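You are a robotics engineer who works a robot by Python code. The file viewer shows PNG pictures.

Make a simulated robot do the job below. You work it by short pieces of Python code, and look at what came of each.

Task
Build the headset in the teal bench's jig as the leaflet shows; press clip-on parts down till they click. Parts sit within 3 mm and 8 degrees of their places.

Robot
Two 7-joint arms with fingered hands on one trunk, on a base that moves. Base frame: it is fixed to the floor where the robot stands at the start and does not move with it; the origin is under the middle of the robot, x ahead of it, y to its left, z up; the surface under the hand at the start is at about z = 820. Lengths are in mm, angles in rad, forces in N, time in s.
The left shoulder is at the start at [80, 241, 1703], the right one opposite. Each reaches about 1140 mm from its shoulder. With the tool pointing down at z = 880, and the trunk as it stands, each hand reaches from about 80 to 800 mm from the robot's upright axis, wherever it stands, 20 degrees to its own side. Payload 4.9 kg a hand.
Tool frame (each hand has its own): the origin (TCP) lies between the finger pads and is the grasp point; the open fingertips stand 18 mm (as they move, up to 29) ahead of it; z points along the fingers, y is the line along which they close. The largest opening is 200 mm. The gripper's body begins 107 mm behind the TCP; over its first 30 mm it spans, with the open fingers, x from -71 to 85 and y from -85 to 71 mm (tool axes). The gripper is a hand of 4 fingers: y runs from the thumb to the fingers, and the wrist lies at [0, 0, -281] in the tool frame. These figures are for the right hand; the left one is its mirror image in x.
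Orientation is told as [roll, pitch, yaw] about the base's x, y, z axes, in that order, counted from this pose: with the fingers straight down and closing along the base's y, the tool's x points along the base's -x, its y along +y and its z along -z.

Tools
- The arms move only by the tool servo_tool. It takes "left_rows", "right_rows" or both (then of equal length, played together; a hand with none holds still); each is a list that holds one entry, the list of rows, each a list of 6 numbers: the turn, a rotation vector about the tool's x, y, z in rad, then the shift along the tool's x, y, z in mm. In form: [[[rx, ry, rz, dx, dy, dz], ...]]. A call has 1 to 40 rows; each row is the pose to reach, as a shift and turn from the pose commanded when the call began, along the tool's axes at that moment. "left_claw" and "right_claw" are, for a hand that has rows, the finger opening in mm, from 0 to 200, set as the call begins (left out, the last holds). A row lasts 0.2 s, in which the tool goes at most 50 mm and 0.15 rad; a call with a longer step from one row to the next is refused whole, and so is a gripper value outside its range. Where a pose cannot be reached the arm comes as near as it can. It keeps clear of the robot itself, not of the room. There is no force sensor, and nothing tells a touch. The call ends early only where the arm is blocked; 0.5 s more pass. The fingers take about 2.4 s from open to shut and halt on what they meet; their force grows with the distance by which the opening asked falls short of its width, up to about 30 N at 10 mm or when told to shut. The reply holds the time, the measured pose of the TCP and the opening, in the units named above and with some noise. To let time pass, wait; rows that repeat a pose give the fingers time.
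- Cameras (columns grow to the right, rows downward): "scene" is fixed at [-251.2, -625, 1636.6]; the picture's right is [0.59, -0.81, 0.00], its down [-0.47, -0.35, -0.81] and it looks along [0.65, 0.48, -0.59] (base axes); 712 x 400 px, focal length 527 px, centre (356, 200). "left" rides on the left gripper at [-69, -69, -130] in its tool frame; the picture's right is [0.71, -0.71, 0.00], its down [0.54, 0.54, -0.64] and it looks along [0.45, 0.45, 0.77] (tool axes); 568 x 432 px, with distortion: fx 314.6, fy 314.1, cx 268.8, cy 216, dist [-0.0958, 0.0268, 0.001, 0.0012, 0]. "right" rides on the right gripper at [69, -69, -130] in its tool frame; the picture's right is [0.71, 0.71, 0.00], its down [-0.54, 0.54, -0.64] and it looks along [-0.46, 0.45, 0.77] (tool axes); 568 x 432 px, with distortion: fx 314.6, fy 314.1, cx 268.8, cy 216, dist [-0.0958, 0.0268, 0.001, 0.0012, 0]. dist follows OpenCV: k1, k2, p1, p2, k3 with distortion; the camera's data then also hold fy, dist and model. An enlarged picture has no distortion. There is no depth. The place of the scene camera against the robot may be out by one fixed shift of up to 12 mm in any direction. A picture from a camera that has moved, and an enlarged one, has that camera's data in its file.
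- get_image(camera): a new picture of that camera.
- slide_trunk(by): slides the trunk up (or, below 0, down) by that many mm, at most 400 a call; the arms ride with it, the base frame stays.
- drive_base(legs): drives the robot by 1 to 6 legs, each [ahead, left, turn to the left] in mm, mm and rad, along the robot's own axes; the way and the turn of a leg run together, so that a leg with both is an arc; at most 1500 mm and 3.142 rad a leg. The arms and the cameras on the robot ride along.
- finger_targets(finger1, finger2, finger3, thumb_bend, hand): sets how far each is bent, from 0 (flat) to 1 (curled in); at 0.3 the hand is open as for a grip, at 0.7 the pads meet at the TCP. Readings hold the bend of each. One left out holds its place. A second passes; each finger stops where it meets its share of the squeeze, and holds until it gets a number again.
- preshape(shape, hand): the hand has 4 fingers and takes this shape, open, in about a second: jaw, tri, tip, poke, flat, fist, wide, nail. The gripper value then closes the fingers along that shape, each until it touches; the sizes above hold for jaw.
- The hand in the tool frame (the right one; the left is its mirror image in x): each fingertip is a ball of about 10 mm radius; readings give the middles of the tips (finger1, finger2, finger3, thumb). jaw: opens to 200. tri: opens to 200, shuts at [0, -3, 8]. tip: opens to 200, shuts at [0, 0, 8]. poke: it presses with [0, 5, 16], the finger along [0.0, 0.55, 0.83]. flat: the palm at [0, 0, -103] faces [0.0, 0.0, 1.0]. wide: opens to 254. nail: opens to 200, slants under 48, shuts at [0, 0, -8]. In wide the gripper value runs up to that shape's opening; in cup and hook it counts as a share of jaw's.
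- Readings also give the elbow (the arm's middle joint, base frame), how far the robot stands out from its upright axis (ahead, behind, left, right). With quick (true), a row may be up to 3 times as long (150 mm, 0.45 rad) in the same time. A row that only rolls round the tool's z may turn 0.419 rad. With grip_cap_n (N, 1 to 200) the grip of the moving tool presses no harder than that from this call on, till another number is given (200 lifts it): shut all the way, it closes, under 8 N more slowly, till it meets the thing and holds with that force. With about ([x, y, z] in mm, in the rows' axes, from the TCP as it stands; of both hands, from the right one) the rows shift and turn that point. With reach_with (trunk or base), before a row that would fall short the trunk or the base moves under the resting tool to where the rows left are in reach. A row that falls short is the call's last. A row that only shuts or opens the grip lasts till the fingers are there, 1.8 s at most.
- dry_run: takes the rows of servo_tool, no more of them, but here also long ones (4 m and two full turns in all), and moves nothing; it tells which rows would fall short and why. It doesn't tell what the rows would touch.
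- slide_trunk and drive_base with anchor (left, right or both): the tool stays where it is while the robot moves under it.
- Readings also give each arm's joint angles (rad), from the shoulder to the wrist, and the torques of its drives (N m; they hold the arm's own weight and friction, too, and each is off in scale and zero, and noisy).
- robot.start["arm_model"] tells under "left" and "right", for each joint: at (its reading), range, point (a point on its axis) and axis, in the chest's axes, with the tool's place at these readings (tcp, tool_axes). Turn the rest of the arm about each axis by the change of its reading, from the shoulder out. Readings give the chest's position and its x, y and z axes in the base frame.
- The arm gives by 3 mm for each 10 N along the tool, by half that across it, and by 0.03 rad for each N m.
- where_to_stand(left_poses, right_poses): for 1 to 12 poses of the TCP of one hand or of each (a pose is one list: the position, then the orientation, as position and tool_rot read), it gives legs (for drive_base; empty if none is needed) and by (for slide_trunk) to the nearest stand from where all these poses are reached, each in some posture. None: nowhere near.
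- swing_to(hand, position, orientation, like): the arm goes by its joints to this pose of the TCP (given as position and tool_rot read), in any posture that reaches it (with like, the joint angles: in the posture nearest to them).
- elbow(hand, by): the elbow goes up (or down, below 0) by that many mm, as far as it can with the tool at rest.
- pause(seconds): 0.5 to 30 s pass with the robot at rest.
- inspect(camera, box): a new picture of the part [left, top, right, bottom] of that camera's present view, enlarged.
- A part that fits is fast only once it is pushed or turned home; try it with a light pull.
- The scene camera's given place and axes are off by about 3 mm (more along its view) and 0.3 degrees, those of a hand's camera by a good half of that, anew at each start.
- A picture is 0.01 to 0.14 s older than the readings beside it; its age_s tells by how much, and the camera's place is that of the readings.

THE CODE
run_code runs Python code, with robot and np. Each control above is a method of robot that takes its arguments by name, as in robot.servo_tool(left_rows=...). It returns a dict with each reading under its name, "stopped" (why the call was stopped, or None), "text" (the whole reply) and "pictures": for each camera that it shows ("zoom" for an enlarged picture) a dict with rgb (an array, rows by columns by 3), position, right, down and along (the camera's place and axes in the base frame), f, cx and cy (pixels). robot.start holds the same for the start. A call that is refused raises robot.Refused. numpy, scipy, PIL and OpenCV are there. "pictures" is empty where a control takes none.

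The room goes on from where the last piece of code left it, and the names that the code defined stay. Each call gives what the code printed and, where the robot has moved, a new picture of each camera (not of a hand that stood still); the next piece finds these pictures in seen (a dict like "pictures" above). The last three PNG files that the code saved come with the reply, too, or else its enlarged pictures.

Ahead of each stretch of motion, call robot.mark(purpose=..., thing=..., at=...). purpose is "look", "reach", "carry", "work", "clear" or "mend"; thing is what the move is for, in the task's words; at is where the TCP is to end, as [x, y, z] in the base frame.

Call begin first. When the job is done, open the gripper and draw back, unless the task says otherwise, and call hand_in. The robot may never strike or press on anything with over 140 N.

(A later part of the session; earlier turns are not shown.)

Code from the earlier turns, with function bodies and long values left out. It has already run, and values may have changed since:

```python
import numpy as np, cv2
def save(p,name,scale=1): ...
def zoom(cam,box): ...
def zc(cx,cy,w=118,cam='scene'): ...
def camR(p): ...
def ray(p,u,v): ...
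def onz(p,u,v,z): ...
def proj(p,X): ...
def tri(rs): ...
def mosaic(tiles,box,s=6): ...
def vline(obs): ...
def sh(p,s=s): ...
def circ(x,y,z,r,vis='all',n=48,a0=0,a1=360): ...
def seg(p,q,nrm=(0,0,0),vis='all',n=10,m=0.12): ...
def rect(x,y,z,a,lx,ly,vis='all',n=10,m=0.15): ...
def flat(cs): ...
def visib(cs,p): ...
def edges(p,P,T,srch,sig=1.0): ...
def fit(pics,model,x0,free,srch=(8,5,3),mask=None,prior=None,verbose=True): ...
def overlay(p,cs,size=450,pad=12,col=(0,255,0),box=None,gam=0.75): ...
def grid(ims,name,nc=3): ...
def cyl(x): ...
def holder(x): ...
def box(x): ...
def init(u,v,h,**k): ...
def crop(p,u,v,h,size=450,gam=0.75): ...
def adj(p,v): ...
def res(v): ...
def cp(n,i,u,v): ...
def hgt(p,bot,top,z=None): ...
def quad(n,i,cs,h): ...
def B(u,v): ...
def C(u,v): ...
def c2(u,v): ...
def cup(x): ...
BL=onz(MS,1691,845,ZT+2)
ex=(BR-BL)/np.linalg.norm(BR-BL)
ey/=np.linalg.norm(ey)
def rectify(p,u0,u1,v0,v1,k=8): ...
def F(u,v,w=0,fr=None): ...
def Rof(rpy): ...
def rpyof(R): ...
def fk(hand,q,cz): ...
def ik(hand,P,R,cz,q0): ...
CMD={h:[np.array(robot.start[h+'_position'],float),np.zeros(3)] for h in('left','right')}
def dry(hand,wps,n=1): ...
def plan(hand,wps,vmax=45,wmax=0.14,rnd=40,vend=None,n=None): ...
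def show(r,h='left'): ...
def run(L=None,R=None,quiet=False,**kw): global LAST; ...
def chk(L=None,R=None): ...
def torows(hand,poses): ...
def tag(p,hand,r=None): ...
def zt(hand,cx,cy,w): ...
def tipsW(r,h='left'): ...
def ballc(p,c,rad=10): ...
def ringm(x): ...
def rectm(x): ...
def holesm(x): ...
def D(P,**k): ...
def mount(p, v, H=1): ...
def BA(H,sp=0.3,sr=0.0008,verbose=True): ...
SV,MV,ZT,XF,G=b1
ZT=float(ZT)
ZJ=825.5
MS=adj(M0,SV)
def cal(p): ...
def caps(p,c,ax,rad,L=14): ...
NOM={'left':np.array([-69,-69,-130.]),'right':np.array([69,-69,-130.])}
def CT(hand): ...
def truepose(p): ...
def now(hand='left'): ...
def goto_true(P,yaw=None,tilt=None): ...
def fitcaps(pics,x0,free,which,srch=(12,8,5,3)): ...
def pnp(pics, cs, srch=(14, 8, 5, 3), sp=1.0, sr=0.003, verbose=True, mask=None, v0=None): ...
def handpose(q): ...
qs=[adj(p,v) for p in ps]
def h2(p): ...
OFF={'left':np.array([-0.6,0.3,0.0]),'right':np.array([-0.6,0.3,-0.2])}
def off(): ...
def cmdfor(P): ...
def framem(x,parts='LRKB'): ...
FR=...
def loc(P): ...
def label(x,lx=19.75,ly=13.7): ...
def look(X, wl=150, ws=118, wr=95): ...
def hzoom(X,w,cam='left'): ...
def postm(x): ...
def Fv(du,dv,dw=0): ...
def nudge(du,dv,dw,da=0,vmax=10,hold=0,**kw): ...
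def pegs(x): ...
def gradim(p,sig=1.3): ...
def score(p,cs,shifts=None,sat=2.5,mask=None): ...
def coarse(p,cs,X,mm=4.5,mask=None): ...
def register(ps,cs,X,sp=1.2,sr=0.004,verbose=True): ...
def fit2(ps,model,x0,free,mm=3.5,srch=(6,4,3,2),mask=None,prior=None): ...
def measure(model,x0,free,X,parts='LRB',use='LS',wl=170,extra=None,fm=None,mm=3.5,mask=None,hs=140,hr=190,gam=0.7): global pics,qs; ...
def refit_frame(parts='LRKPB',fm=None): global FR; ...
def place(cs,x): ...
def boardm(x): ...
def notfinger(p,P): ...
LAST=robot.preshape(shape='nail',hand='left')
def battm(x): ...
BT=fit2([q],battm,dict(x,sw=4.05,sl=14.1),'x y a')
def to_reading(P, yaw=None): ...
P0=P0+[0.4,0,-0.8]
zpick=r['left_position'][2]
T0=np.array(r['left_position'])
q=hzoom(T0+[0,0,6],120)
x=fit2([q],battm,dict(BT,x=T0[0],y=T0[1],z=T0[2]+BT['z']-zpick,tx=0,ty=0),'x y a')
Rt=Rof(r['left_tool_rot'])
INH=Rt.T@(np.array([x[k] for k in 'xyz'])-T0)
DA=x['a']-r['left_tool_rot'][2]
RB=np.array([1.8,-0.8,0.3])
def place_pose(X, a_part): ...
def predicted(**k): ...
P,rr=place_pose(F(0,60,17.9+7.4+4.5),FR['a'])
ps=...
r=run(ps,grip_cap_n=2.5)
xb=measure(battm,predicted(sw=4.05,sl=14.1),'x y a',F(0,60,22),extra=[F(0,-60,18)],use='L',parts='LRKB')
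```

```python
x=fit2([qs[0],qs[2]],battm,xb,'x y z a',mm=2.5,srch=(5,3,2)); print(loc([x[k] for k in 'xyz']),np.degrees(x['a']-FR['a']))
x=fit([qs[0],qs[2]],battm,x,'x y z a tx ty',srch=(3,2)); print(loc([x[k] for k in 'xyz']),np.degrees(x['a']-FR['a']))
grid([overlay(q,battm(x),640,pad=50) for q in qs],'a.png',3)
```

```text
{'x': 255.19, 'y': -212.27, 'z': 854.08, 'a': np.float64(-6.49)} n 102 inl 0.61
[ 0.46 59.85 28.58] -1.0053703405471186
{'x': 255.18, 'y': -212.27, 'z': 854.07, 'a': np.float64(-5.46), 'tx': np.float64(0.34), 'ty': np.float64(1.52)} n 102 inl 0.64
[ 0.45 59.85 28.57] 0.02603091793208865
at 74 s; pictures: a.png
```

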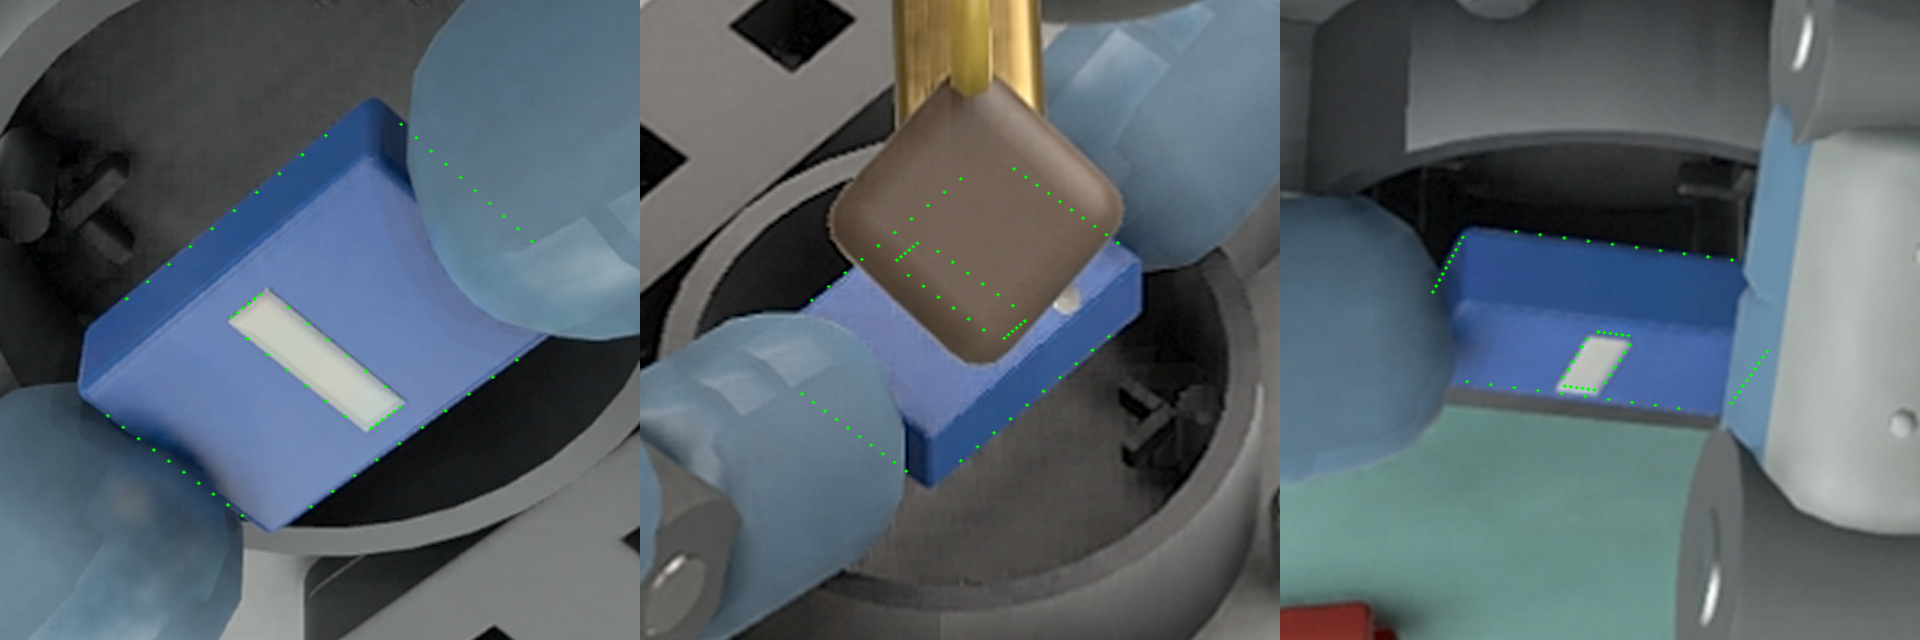

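```python
def battm(x): return place(rect(0,0,-0.2,0,29.4,19.5,'far',n=10)+rect(0,0,-7.9,0,29.4,19.6,'near',n=10)+rect(0,0,0.2,0,4.05,14.1,n=6),x)
x=fit([qs[0],qs[2]],battm,dict(x,z=x['z']+0.4,ty=0,tx=0),'x y z a',srch=(4,3,2)); print(loc([x[k] for k in 'xyz']),np.degrees(x['a']-FR['a']))
e=loc([x[k] for k in 'xyz']); T0=np.array(LAST['left_position'])
nudge(-e[0],60-e[1],-4.0,-np.degrees(x['a']-FR['a'])*0.8,grip_cap_n=2)
d=np.array(LAST['left_position'])-T0
refit_frame('LRKP')
xb=measure(battm,dict(x,x=x['x']+d[0],y=x['y']+d[1],z=x['z']+d[2],a=FR['a']),'x y z a',F(0,60,22),extra=[F(0,-60,18)],use='LR',parts='LRKB',mm=2)
```

```text
{'x': 255.39, 'y': -212.52, 'z': 854.5, 'a': np.float64(-6.22)} n 97 inl 0.88
[ 0.69 59.63 29.  ] -0.7280150005941205
left t 75.1 pos [ 257.3 -213.   845.3] -cmd [-0.45 -1.21  0.26] rot err mrad [ 5.23  2.57 -5.57] w 27.1 stopped None
tips [[-137.3, 0.5, -5.7], [0.5, 23.5, -8.2], [135.3, 0.2, -4.9], [0.8, -23.2, -8.0]] tq [-1.46, 9.29, 2.41, 8.16, -0.27, -0.01, 0.13]
{'x': 249.01, 'y': -271.84, 'a': np.float64(-5.49)} n 328 inl 0.88
pnp [-3.07  0.88  0.09] [ 0.25 -3.21 -2.22] n 170 inl 0.95
pnp [ 0.24  1.09 -1.63] [ 1.02  1.82 -1.71] n 121 inl 0.91
hand by picture - reading [-2.59  1.1   0.34]
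{'x': 254.98, 'y': -212.38, 'z': 850.57, 'a': np.float64(-5.88)} n 110 inl 0.87
in frame [ 0.25 59.76 25.07] turn -0.38
at 75 s; pictures: scene, left, a.png
```

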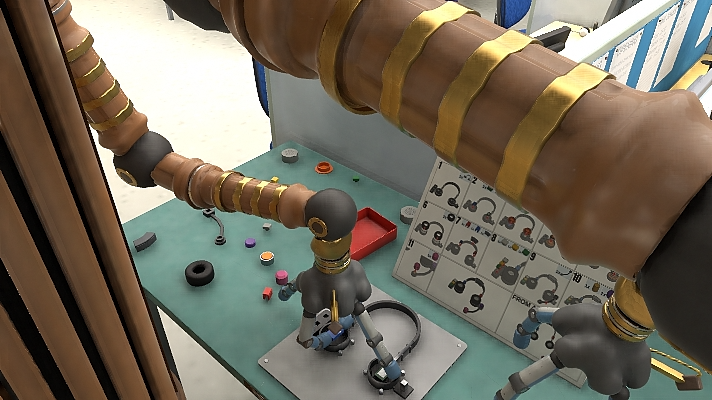

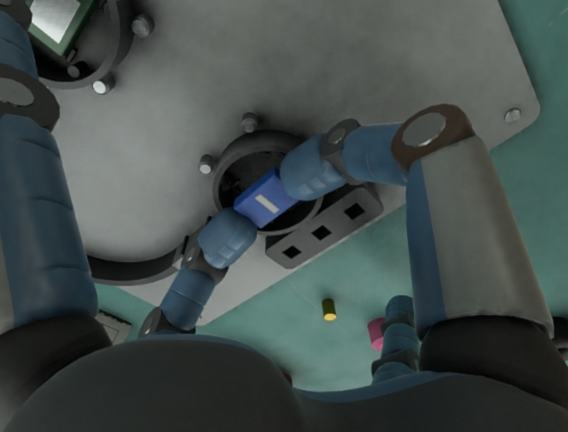

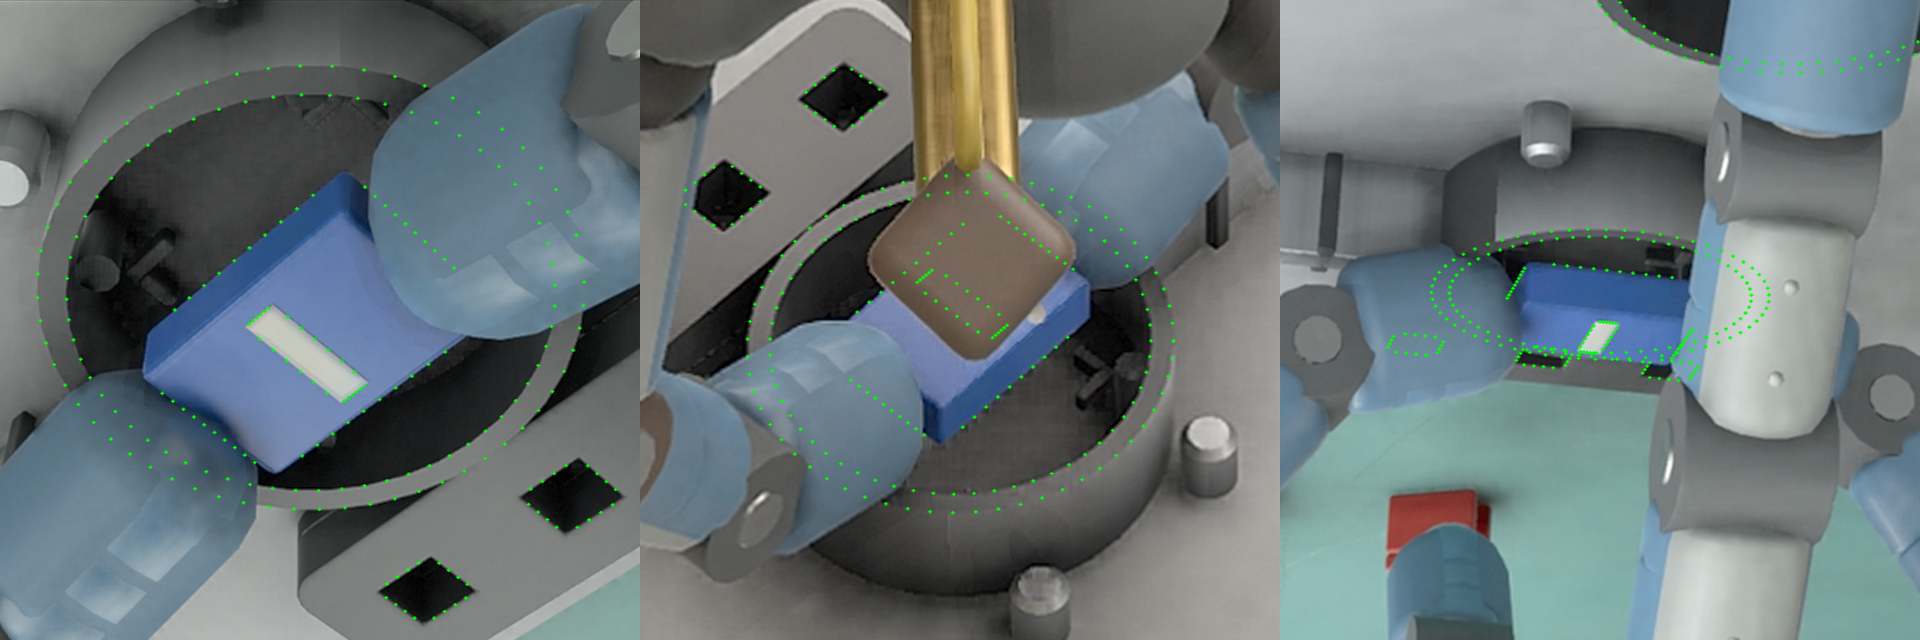

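```python
robot.mark(purpose='clear',thing='blue battery',at=[256.0,-213.0,882.0])
r=run([tuple(CMD['left'])]*3,left_claw=34); print(r['left_fingertips'])
P0,rr=CMD['left']
r=run(plan('left',[(P0+[0,0,37],rr)],vmax=20))
refit_frame('LRKP'); P=F(0,60,11.5)
xb=measure(battm,dict(x=P[0],y=P[1],z=P[2],a=FR['a'],tx=0,ty=0),'x y z a tx ty',F(0,60,12),extra=[F(0,-60,18)],use='LSR',parts='LRKB',mm=2.5)
```

```text
left t 76.5 pos [ 257.5 -213.   845.5] -cmd [-0.25 -1.21  0.46] rot err mrad [ 5.23  2.57 -5.57] w 34.6 stopped None
[[-137.3, 0.5, -5.7], [-0.2, 26.6, -8.1], [135.3, 0.2, -4.9], [0.0, -27.4, -8.3]]
left t 77.7 pos [ 256.2 -212.8  883.4] -cmd [-1.55 -1.01  1.36] rot err mrad [0.24 2.99 3.43] w 34.1 stopped None
{'x': 249.01, 'y': -271.82, 'a': np.float64(-5.5)} n 368 inl 0.93
pnp [-2.66  0.39 -0.52] [ 1.12 -1.24 -0.65] n 191 inl 0.96
pnp [ 0.54  1.28 -2.08] [ 1.62  2.05 -1.13] n 248 inl 0.96
hand by picture - reading [-2.55  0.84 -0.36]
{'x': 254.86, 'y': -212.4, 'z': 836.45, 'a': np.float64(-5.39), 'tx': np.float64(0.23), 'ty': np.float64(0.24)} n 176 inl 0.93
in frame [ 0.12 59.7  10.95] turn 0.12
at 78 s; pictures: scene, left, a.png
```

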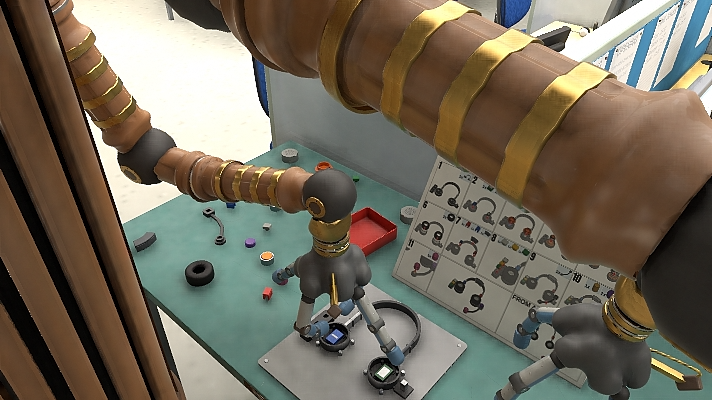

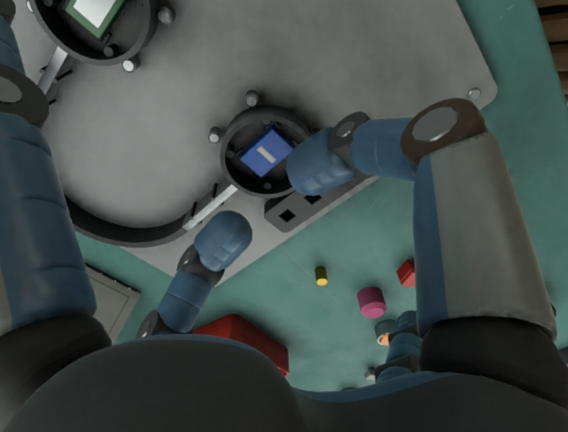

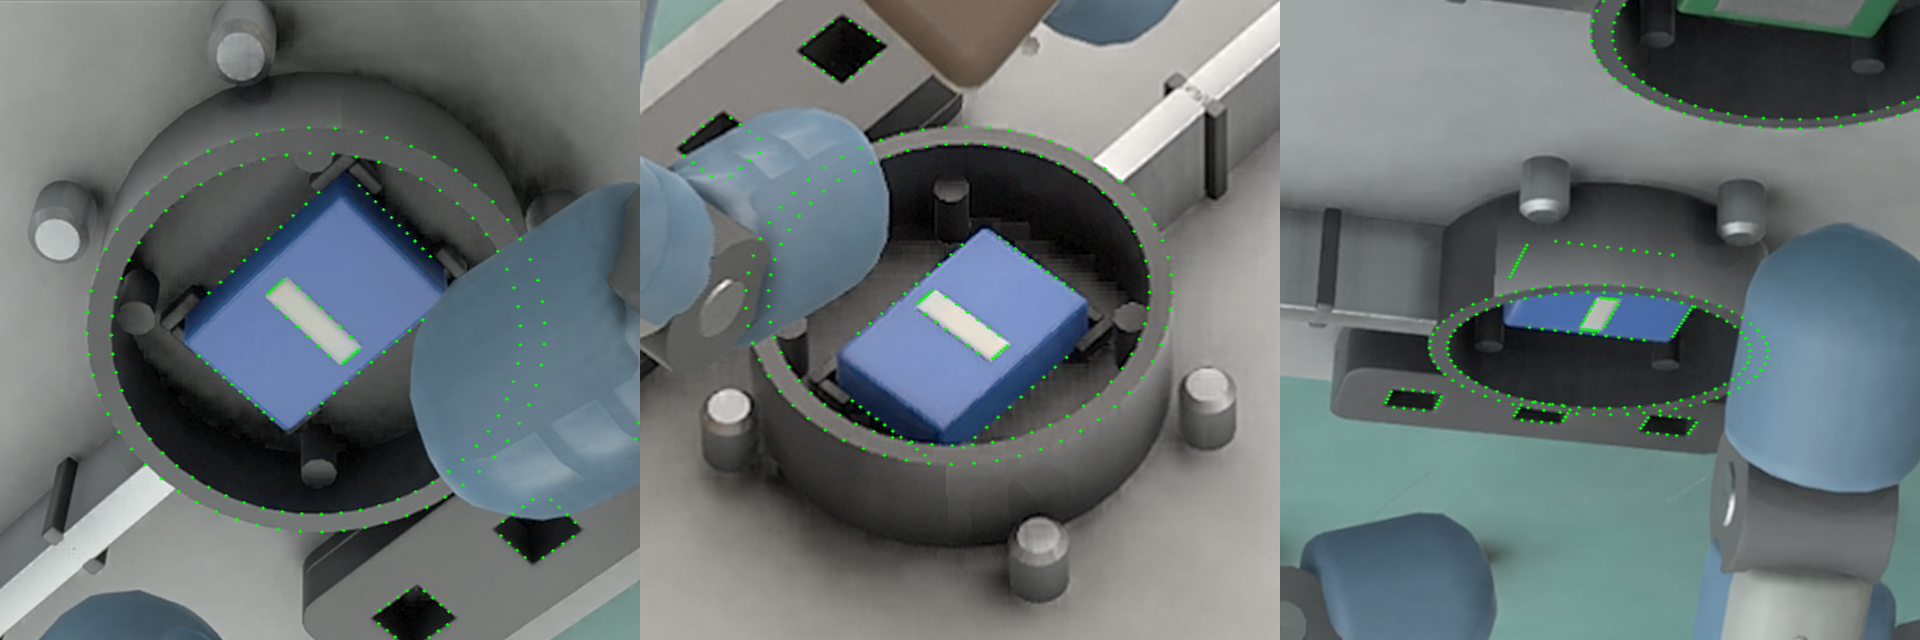

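```python
EO=np.array([-1.7,-0.7,0.8]); RB=np.array([2.0,-0.9,0.3])
def cw(X): return np.array(X,float)+RB-EO      # command for a place in the picture world
def press(X,depth=5.0,hold=1,up=None):
    # poke shape: X is the top point to press
    P0,rr=CMD['left']; P=cw(X)+[0,0,19.5]-Rof(rr)@np.array([0,1.5,0])
    ps=plan('left',[(P+[0,0,10],rr),(P+[0,0,1],rr)],vmax=18,rnd=5)+[(P-[0,0,d],rr) for d in np.linspace(0,depth,int(depth/2.5)+2)[1:]]
    r=run(ps+[ps[-1]]*hold); print('thumb',r['left_fingertips'][3],'tq',r['left_joint torques']); return r
robot.mark(purpose='work',thing='press the blue battery home',at=[256.0,-213.0,855.0])
LAST=robot.preshape(shape='poke',hand='left')
press(F(0,60,11),4.5,0)
def holder(x): return place([circ(0,0,13,18.7),circ(0,0,13,15.7),circ(0,0,0,25.4,'near'),circ(0,0,2,25.4,'nearw'),circ(0,0,2,18.7,'near')],x)
HO={n:fit([MS],holder,dict(x=XF[n][0],y=XF[n][1],z=ZT),'x y',srch=(3,2)) for n in('holder1','holder2')}
robot.mark(purpose='reach',thing='first orange holder (step 3)',at=[518.0,330.0,828.0])
P0,rr=CMD['left']
r=run(plan('left',[(P0+[0,0,55],rr),([300,-120,935],rr)],rnd=30))
LAST=robot.preshape(shape='nail',hand='left')
ps=refit_frame('LRKPB'); P=F(0,60,10.95); x=fit([ps[0]],battm,dict(x=P[0],y=P[1],z=P[2],a=FR['a']),'x y a',srch=(4,2)); print(loc([x[k] for k in 'xyz']))
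grid([overlay(MS,holder(HO['holder1']),500),overlay(MS,holder(HO['holder2']),500),overlay(ps[0],battm(x),500,pad=60)],'a.png',3)
```

```text
left t 81.0 pos [ 254.3 -213.9  855. ] -cmd [-2.67 -1.72  4.  ] rot err mrad [-0.6   5.06  1.42] w 0.0 stopped None
thumb [-0.4, 3.1, 5.7] tq [-1.06, 9.09, 2.33, 5.79, -0.74, 0.23, 0.13]
{'x': 517.49, 'y': 330.0} n 169 inl 0.98
{'x': 716.86, 'y': 187.66} n 168 inl 1.00
left t 82.8 pos [ 297.6 -119.5  937.4] -cmd [-2.4  0.5  2.4] rot err mrad [-1.83  2.15  0.42] w 0.0 stopped None
{'x': 249.05, 'y': -271.87, 'a': np.float64(-5.54)} n 532 inl 0.88
{'x': 254.45, 'y': -212.54, 'a': np.float64(-5.56)} n 63 inl 0.95
[-0.35 59.57 10.95]
at 84 s; pictures: scene, left, a.png
```

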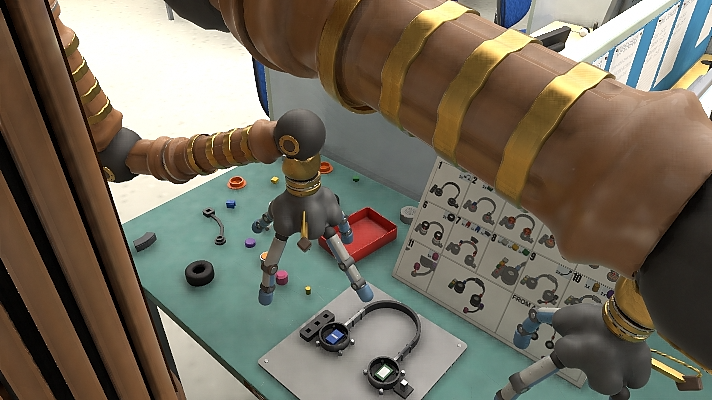

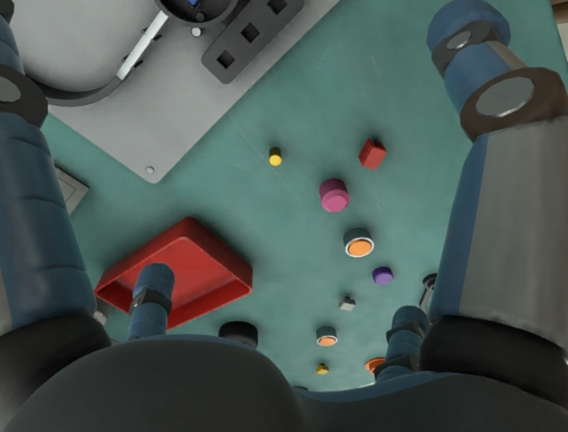

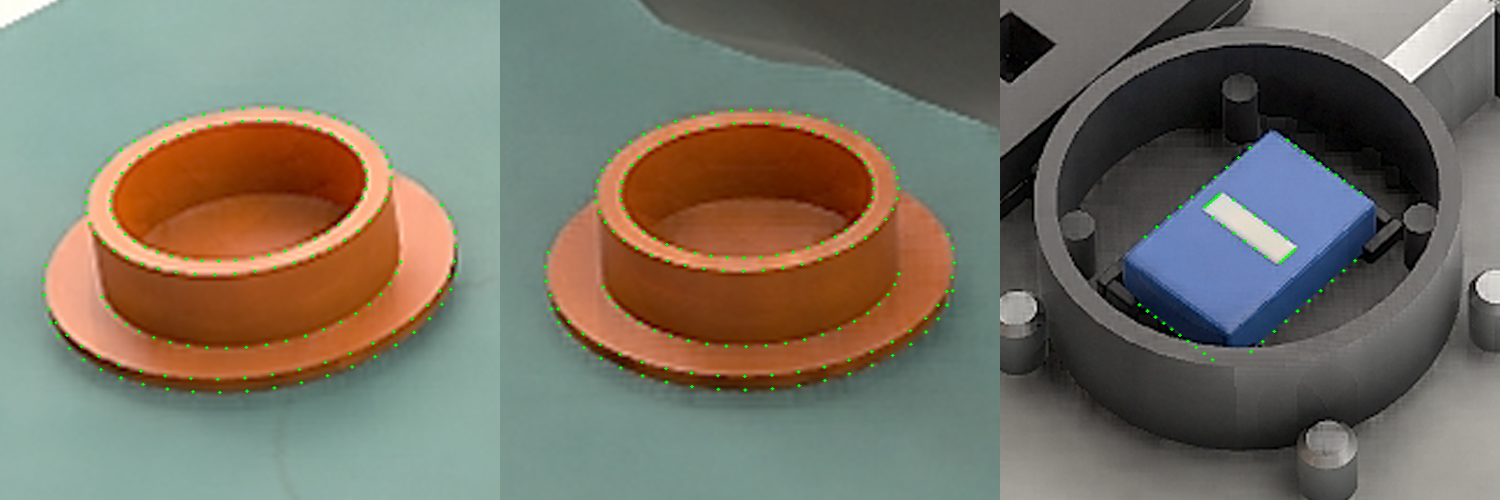

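```python
def P3(u,v,h): return onz(MS,u,v,ZT+h)
OBS={'holder1':(517.5,330,25.4,13),'holder2':(716.9,187.7,25.4,13)}
for n,(u,v_,r_,h) in {'drv1':(942,723,15,18.5),'drv2':(993,405,15,18.5),'gr1':(1801,458,24.3,22.3),'gr2':(1079,105,24.3,22.3),'cush1':(535,806,30,26),'cush2':(1306,383,30,26),'red':(944,937,12,17),'blue':(724,401,12,17),
  'kgrey':(943,541,11,14),'kyel':(988,264,11,14),'kgreen':(1477,252,11,14),'mic':(1188,919,5,15),'cap':(840,635,12,11),'foam':(1030,830,13,23),
  'boom1':(591,452,15,11),'boom2':(652,510,8,7),'boom3':(672,548,8,7),'boom4':(670,590,8,7),'boom5':(658,613,13,11),'boom6':(625,488,8,7),'pad1':(165,648,13,19),'pad2':(208,628,13,19),'pad3':(245,597,13,19)}.items():
    P=P3(u,v_,h); OBS[n]=(P[0],P[1],r_,h)
TR=[P3(1420,725,33),P3(1247,590,33),P3(1546,433,33),P3(1725,550,33)]; print(np.array(TR))
for i in range(4):
    for t in np.linspace(0,1,9)[:-1]: P=TR[i]+(TR[(i+1)%4]-TR[i])*t; OBS['tray%d_%.1f'%(i,t)]=(P[0],P[1],4,34)
def handpts(shape,w):
    pts=[]
    def chain(d,nodes):
        for a,b in zip(nodes[:-1],nodes[1:]):
            for t in np.linspace(0,1,5): s_=np.array(a)+(np.array(b)-a)*t; pts.append([d[0]*s_[0],d[1]*s_[0],s_[1],12.5])
    h=w/2+10
    for d in((0,1),(0,-1)): chain(d,[(h,-8),(h+25,-14),(h+52,-45),(50,-103)] if shape=='nail' else [(h,8),(h+17,-12),(h+35,-48),(50,-103)])
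    for d in((1,0),(-1,0)):
        if shape=='jaw': chain(d,[(h,8),(h+17,-12),(h+35,-48),(50,-103)])
        else: chain(d,[(146,-13),(50,-103)]); chain(d,[(135,-4),(122,3.5),(105,-45),(50,-103)])
    pts+=[[0,0,-130,71],[-69,-69,-130,20],[0,0,-281,65]]
    return np.array(pts)
def clearance(P,yaw,shape,w,skip=(),R=None):
    H=handpts(shape,w); X=np.array(P)+H[:,:3]@(Rof([0,0,yaw]) if R is None else R).T; best=(99,'')
    for n,(x,y,r_,h) in OBS.items():
        if any(n.startswith(s_) for s_ in skip): continue
        d=np.hypot(np.maximum(np.hypot(X[:,0]-x,X[:,1]-y)-r_,0),np.maximum(X[:,2]-ZT-h,0))-H[:,3]; best=min(best,(d.min(),n))
    best=min(best,(((763.5+0.097*(X[:,1]+324.5)-X[:,0])*0.995-H[:,3]).min(),'wall'))
    # leaflet, with its foot
    a=(X-BL)@ex; b=(X-BL)@ey; c=(X-BL)@np.cross(ex,ey); d=np.sqrt(np.maximum(np.maximum(-a,a-420),0)**2+np.maximum(np.maximum(-b,b-300),0)**2+c**2)-H[:,3]
    best=min(best,(d.min(),'leaflet'))
    best=min(best,((np.hypot(X[:,0]+143,X[:,1])-180-H[:,3]).min(),'column'))
    return round(float(best[0]),0),best[1]
def scan(n,z,shape,w,rng=range(-300,10,15)):
    print(n,[(a,)+clearance([OBS[n][0],OBS[n][1],z],np.radians(a),shape,w,(n,)) for a in rng])
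scan('holder1',828.6,'nail',46); scan('holder2',828.6,'nail',46); scan('drv1',833,'nail',40); scan('drv2',833,'nail',40)
```

```text
[[ 433.87 -106.12  852.26]
 [ 456.02   -6.52  852.26]
 [ 606.38  -40.88  852.26]
 [ 585.41 -140.9   852.26]]
holder1 [(-300, 18.0, 'blue'), (-285, 2.0, 'drv2'), (-270, -4.0, 'drv2'), (-255, 24.0, 'kyel'), (-240, -1.0, 'kyel'), (-225, -4.0, 'kyel'), (-210, 20.0, 'kyel'), (-195, 6.0, 'gr2'), (-180, 11.0, 'gr2'), (-165, -12.0, 'boom1'), (-150, -2.0, 'blue'), (-135, -7.0, 'blue'), (-120, 18.0, 'blue'), (-105, 2.0, 'drv2'), (-90, -4.0, 'drv2'), (-75, 24.0, 'kyel'), (-60, -1.0, 'kyel'), (-45, -4.0, 'kyel'), (-30, 20.0, 'kyel'), (-15, 6.0, 'gr2'), (0, 11.0, 'gr2')]
holder2 [(-300, -16.0, 'wall'), (-285, -4.0, 'wall'), (-270, -12.0, 'gr2'), (-255, -12.0, 'gr2'), (-240, -2.0, 'wall'), (-225, -29.0, 'wall'), (-210, -50.0, 'wall'), (-195, -61.0, 'wall'), (-180, -62.0, 'wall'), (-165, -53.0, 'wall'), (-150, -35.0, 'wall'), (-135, -9.0, 'wall'), (-120, 6.0, 'wall'), (-105, -1.0, 'wall'), (-90, -12.0, 'gr2'), (-75, -12.0, 'gr2'), (-60, -2.0, 'wall'), (-45, -29.0, 'wall'), (-30, -50.0, 'wall'), (-15, -61.0, 'wall'), (0, -62.0, 'wall')]
drv1 [(-300, 9.0, 'red'), (-285, -1.0, 'mic'), (-270, -7.0, 'boom5'), (-255, -0.0, 'boom5'), (-240, 7.0, 'tray0_0.2'), (-225, -12.0, 'tray0_0.5'), (-210, -12.0, 'cush1'), (-195, -5.0, 'foam'), (-180, 4.0, 'foam'), (-165, 18.0, 'foam'), (-150, 6.0, 'red'), (-135, -12.0, 'kgrey'), (-120, 9.0, 'red'), (-105, -1.0, 'mic'), (-90, -7.0, 'boom5'), (-75, -0.0, 'boom5'), (-60, 7.0, 'tray0_0.2'), (-45, -12.0, 'tray0_0.5'), (-30, -12.0, 'cush1'), (-15, -5.0, 'foam'), (0, 4.0, 'foam')]
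drv2 [(-300, 9.0, 'kyel'), (-285, -2.0, 'holder1'), (-270, -5.0, 'holder1'), (-255, 11.0, 'cush2'), (-240, -12.0, 'blue'), (-225, -12.0, 'cush2'), (-210, -2.0, 'boom2'), (-195, 0.0, 'boom3'), (-180, 11.0, 'boom5'), (-165, -5.0, 'cap'), (-150, 6.0, 'cap'), (-135, -12.0, 'kyel'), (-120, 9.0, 'kyel'), (-105, -2.0, 'holder1'), (-90, -5.0, 'holder1'), (-75, 11.0, 'cush2'), (-60, -12.0, 'blue'), (-45, -12.0, 'cush2'), (-30, -2.0, 'boom2'), (-15, 0.0, 'boom3'), (0, 11.0, 'boom5')]
at 84 s; pictures: none, as the robot has not moved
```

```python
def locate(model,x0,free='x y',w=130,mm=6,mask=notfinger,show_=True):
    q=hzoom([x0['x'],x0['y'],x0['z']+6],w); x=fit2([q],model,x0,free,mm=mm,mask=mask)
    if show_: grid([overlay(q,model(x),600,box=(284,216,216))],'a.png',1)
    return x
def approach(P,yaw,zh,claw,via=None,zt_=935,n=15,cap=20):
    yaw=np.array([0,0,yaw]); P0,r0=CMD['left']; T=cmdfor([P[0]+1.5,P[1],zh]); W=[]
    if P0[2]<zt_-25: W.append((np.r_[P0[:2],zt_],r0))
    W+=via or []
    W+=[(np.r_[T[:2],max(zt_,zh+30)],yaw),(T,yaw)]
    ps=plan('left',W,rnd=50,n=n); c=chk(ps)
    if 'every row' not in c: print(c); raise Exception('reach')
    r=run(ps,left_claw=claw,grip_cap_n=cap); print(r['left_fingertips']); return r
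H=HO['holder1']
approach([H['x'],H['y']],np.radians(-208),858,46)
x=locate(holder,dict(H,z=ZT+0.5),w=150)
```

```text
left t 87.8 pos [519.5 327.9 859. ] -cmd [-1.19 -2.8   1.8 ] rot err mrad [-4.88  1.47 -2.9 ] w 48.0 stopped None
[[-144.1, -0.1, -11.4], [0.3, 32.4, -8.5], [145.8, 0.1, -12.3], [-0.2, -32.9, -6.8]]
{'x': 518.86, 'y': 328.77} n 124 inl 0.60
at 88 s; pictures: scene, left, a.png
```

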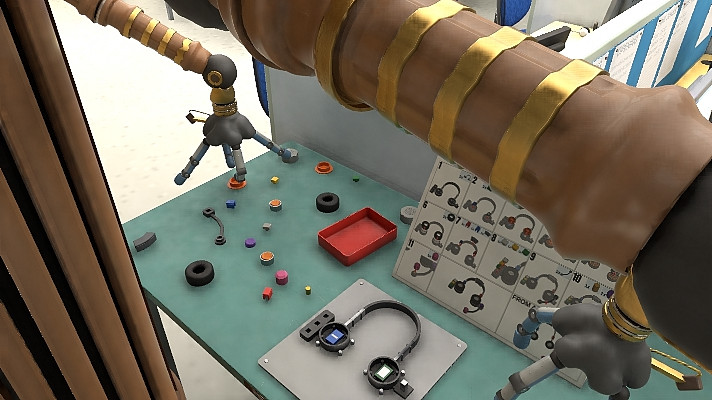

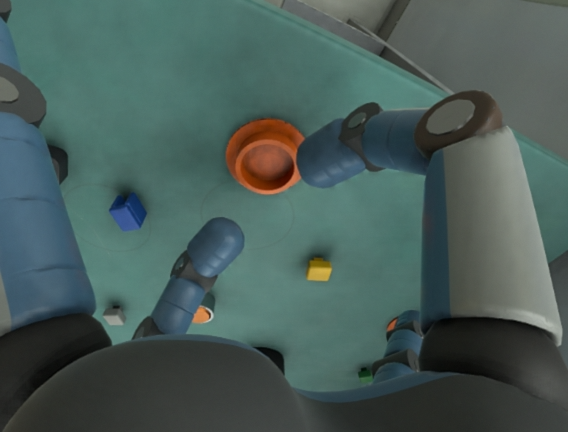

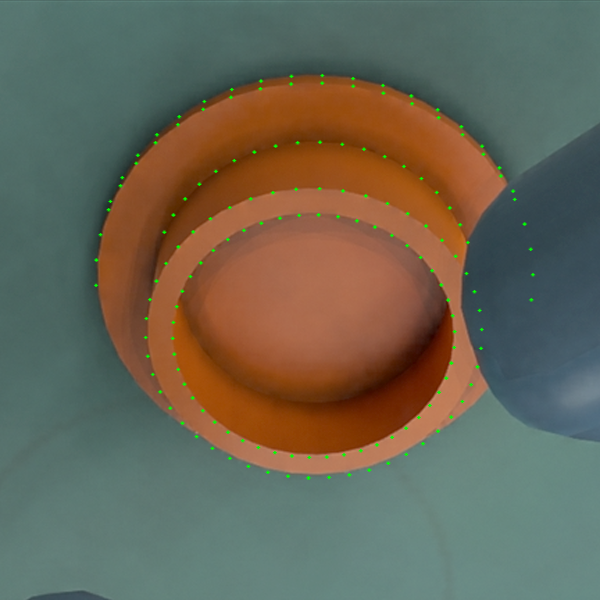

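```python
EO=np.array([-1.8,-0.6,1.0])
def tcp_est(p=None):
    c=truepose(p)[0] if p is not None else now()[0]
    return 0.35*np.array(LAST['left_position'])+0.25*c+0.4*(CMD['left'][0]+EO)
def h2(p):
    q=mount(p,MV[p['hand']],1); R=camR(p).T@CT(p['hand'])
    t=tcp_est(p) if p['hand']=='left' else (p['tcp']+truepose(p)[0])/2
    q['position']=t+R@(NOM[p['hand']]+OFF[p['hand']]); return q
def holder(x): return place([circ(0,0,x.get('h',13),x.get('r',18.55)),circ(0,0,x.get('h',13),x.get('ri',15.55)),circ(0,0,0,x.get('rf',25.25),'near'),circ(0,0,2,x.get('rf',25.25),'nearw'),circ(0,0,2,x.get('r',18.55),'near')],x)
fit([MS],holder,dict(HO['holder2'],r=18.6,ri=15.6,rf=25.3,h=13),'x y r ri rf h',srch=(3,2))
x=locate(holder,dict(x,z=ZT+0.3),w=150); fit([hzoom([x['x'],x['y'],x['z']+6],150)],holder,x,'x y z',srch=(4,2),mask=notfinger); print(tcp_est())
def descend(x,z,yaw=None,vmax=12):
    P0,rr=CMD['left']; rr=rr.copy()
    if yaw is not None: rr[2]=yaw
    P=P0+np.array([x['x'],x['y'],z])-tcp_est()
    return run(plan('left',[(np.r_[P[:2],(P[2]+P0[2])/2],rr),(P,rr)],vmax=vmax,rnd=6))
def grab(cap,lift=(6,14,22,32,44),dxy=(0,0)):
    global ZP
    P0,rr=CMD['left']; ZP=tcp_est()[2]
    r=run([(P0,rr)],left_claw=0,grip_cap_n=cap); print(r['left_fingertips'],r['left_joint torques'])
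    return P0,rr
def lift(hs=(6,14,22,32,44),dxy=(0,0)):
    P0,rr=CMD['left']; r=run([(P0+np.r_[np.array(dxy)*(d/hs[-1])**2,d],rr) for d in hs]); print(r['left_fingertips']); return r
def inhand(model,x0,free='x y',w=140,mask=notfinger,mm=3):
    global INH,DA
    T0=tcp_est(); z=x0['z']+T0[2]-ZP; x=locate(model,dict(x0,x=T0[0],y=T0[1],z=z),free,w=w,mask=mask,mm=mm)
    INH=Rof(CMD['left'][1]).T@(np.array([x[k] for k in 'xyz'])-T0); DA=x.get('a',0)-CMD['left'][1][2]; print('in hand',INH,np.degrees(DA)); return x
descend(x,ZT+0.3+9.0); grab(3.5)
robot.mark(purpose='carry',thing='orange holder into the right ear cup',at=[244.0,-332.0,847.0])
lift(); xh=inhand(holder,dict(x,tx=0,ty=0),'x y tx ty')
```

```text
{'x': 716.75, 'y': 187.57, 'r': 18.46, 'ri': 15.52, 'rf': 25.19, 'h': 13.0} n 168 inl 1.00
{'x': 518.55, 'y': 330.22} n 143 inl 0.90
{'x': 518.6, 'y': 329.97, 'z': 819.09} n 140 inl 0.97
[519.24 329.27 859.05]
left t 89.1 pos [519.1 331.3 828.1] -cmd [-0.9  -0.34  1.38] rot err mrad [-4.06 -1.23 -2.9 ] w 48.0 stopped None
left t 90.4 pos [520.  331.8 827.8] -cmd [-0.    0.16  1.08] rot err mrad [-4.06 -1.24 -1.9 ] w 33.0 stopped None
[[-139.0, -1.1, -7.2], [0.1, 26.2, -7.7], [135.9, 0.6, -5.4], [0.3, -26.0, -8.3]] [-1.39, 20.74, 7.42, 2.87, -0.34, -0.08, 0.16]
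left t 91.8 pos [518.1 331.5 871.8] -cmd [-1.9  -0.14  1.08] rot err mrad [-4.53 -2.12 -0.91] w 31.8 stopped None
[[-132.8, -0.5, -1.8], [0.1, 26.2, -7.7], [130.0, 0.1, -1.8], [0.3, -26.0, -8.3]]
{'x': 519.44, 'y': 330.91, 'tx': np.float64(0.18), 'ty': np.float64(-0.03)} n 116 inl 0.82
in hand [ 1.3  -0.16  8.25] 208.0
at 92 s; pictures: scene, left, a.png
```

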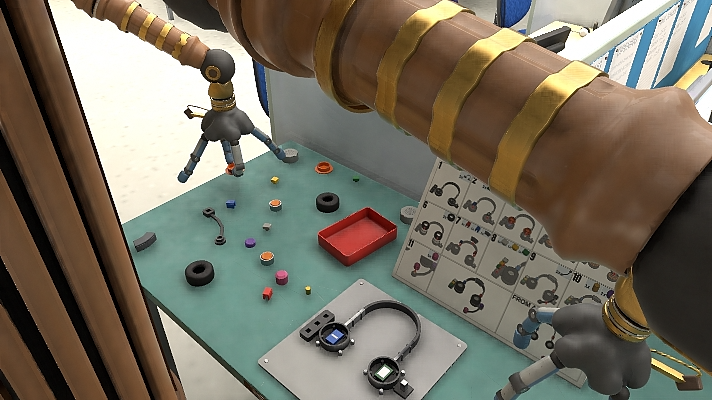

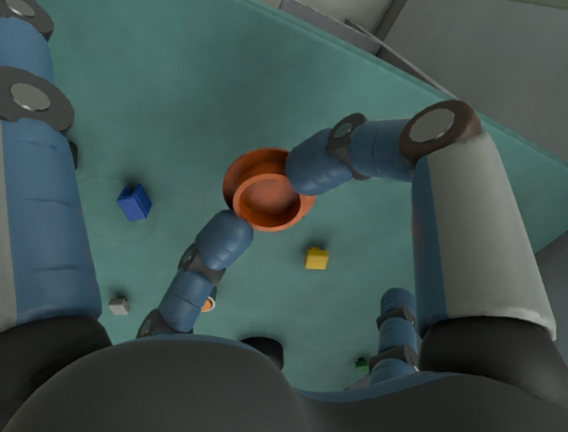

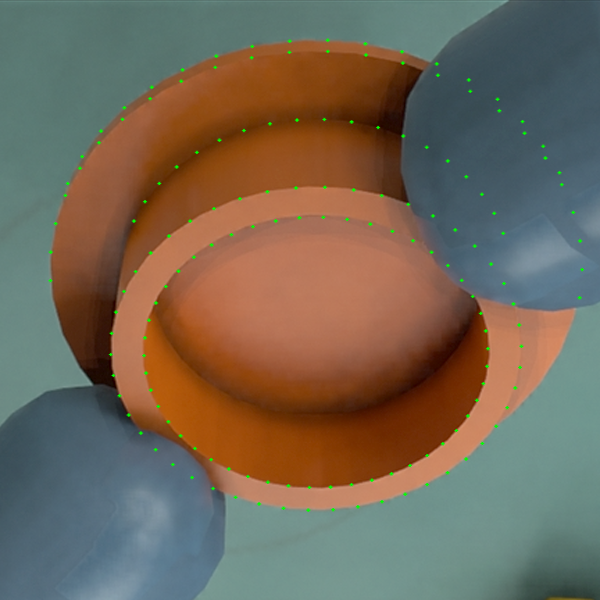

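```python
RB=np.array([1.9,-0.8,0.2])
def carry(X,yaw,via=None,zt_=935,cap=2.5,vmax=42):
    rr=np.array([0,0,yaw]); P=cw(X)-Rof(rr)@INH; P0,r0=CMD['left']; W=[]
    zt_=max(zt_,P[2]+45)
    W.append((np.r_[P0[:2]+0.15*(P[:2]-P0[:2]),zt_],r0+0.12*(rr-r0)))
    W+=via or []
    W+=[(np.r_[P[:2],zt_],rr),(P+[0,0,11],rr)]
    ps=plan('left',W,vmax=vmax,rnd=40)+[(P+[0,0,4.5],rr),(P+[0,0,1.2],rr),(P,rr)]; c=chk(ps)
    if 'every row' not in c: print(c); raise Exception('reach')
    r=run(ps,**({'grip_cap_n':cap} if cap else {})); print(r['left_fingertips'],r['left_joint torques']); return r
def predicted(**k):
    X=tcp_est()-RB+Rof(CMD['left'][1])@INH; a=(CMD['left'][1][2]+DA-FR['a']+np.pi)%(2*np.pi)-np.pi+FR['a']
    return dict(dict(x=X[0],y=X[1],z=X[2],a=a,tx=0,ty=0),**k)
def hide(*cyls):
    # mask for points hidden by the fingers or behind upright cylinders (x,y,r,z0,z1)
    def m(p,P):
        ok=notfinger(p,P); d=p['position']-P; d/=np.linalg.norm(d,axis=1)[:,None]
        for x,y,r_,z0,z1 in cyls:
            for t in np.arange(1.5,70,1.0):
                Q=P+d*t; ok&=~((np.hypot(Q[:,0]-x,Q[:,1]-y)<r_)&(Q[:,2]>z0)&(Q[:,2]<z1))
        return ok
    return m
carry(F(0,-60,21),np.radians(-192))
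refit_frame('LRKP')
xh=measure(holder,predicted(),'x y z',F(0,-60,22),extra=[F(0,60,18)],use='LS',parts='LRB',mask=notfinger,mm=3)
```

```text
left t 96.9 pos [ 243.  -333.1  855.5] -cmd [-2.65 -1.43  1.55] rot err mrad [-2.1   4.54 -2.15] w 32.0 stopped None
[[-136.4, 0.4, -3.0], [0.1, 26.2, -7.7], [133.7, -0.4, -5.0], [0.3, -26.0, -8.3]] [-1.84, 19.96, 7.15, 5.57, -0.22, -0.12, 0.12]
{'x': 249.06, 'y': -271.9, 'a': np.float64(-5.49)} n 343 inl 0.90
pnp [-1.39  0.89 -0.96] [-0.49 -0.23  0.49] n 124 inl 0.91
pnp [ 1.01  1.68 -2.3 ] [ 2.98  3.23 -1.58] n 148 inl 0.87
hand by picture - reading [-0.71  1.51 -1.34]
{'x': 243.67, 'y': -331.93, 'z': 845.76} n 236 inl 0.86
in frame [  0.38 -60.27  20.26] turn 21.49
at 97 s; pictures: scene, left, a.png
```

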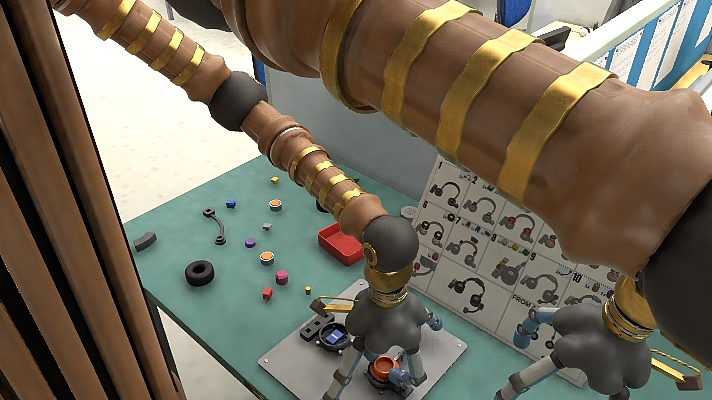

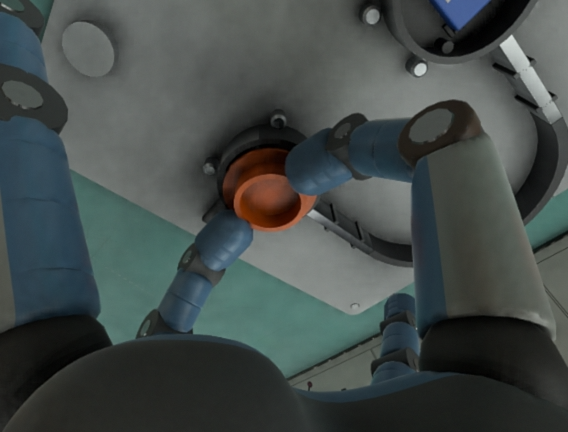

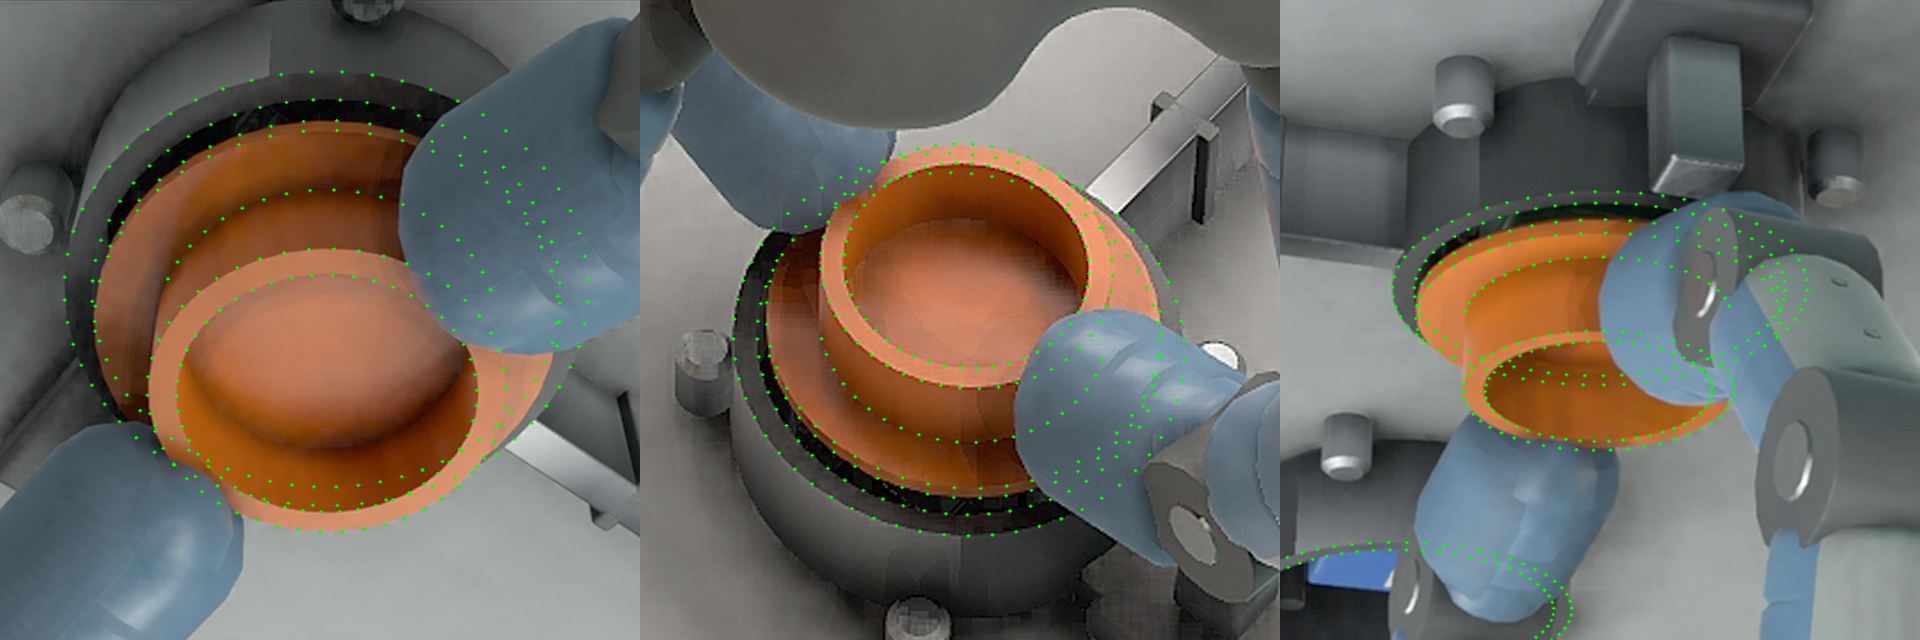

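```python
def insert(x,target,over=1.0,da=0,vz=2.5,first=0.8,**kw):
    e=np.array(target)-loc([x[k] for k in 'xyz']); P0,rr=CMD['left']; rr=rr+[0,0,np.radians(da)]; dz=e[2]-over
    n=max(1,int(np.ceil((abs(dz)-first)/vz))); zs=[-first*0.5,-first]+list(np.linspace(-first,dz,n+1)[1:])
    r=run([(P0+Fv(e[0],e[1],z),rr) for z in zs],**kw); print(r['left_fingertips'],r['left_joint torques']); return r
insert(xh,(0,-60,11.9),over=0.8)
refit_frame('LRKP'); P=F(0,-60,12.3)
xh=measure(holder,dict(x=P[0],y=P[1],z=P[2],tx=0,ty=0),'x y z tx ty',F(0,-60,18),extra=[F(0,60,18)],use='LS',parts='LRB',mask=hide((P[0],P[1],29,ZJ,ZJ+0.1)),mm=4)
```

```text
left t 98.4 pos [ 242.6 -331.   847.9] -cmd [-2.7   0.37  3.11] rot err mrad [-2.1   4.54 -2.15] w 32.5 stopped None
[[-136.4, 0.4, -3.0], [0.1, 26.2, -7.7], [133.7, -0.4, -5.0], [0.3, -26.0, -8.3]] [-1.02, 18.98, 6.33, 5.56, -0.37, 0.02, 0.1]
{'x': 249.05, 'y': -271.89, 'a': np.float64(-5.5)} n 329 inl 0.95
pnp [-2.13  0.93 -0.36] [-1.34 -0.87 -0.08] n 146 inl 0.95
pnp [ 0.6   1.33 -1.09] [ 1.4   0.06 -1.19] n 146 inl 0.86
hand by picture - reading [-1.29  0.23 -1.17]
{'x': 242.83, 'y': -331.2, 'z': 838.58, 'tx': np.float64(-0.24), 'ty': np.float64(-0.09)} n 205 inl 0.90
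in frame [ -0.51 -59.63  13.08] turn 0.0
at 98 s; pictures: scene, left, a.png
```

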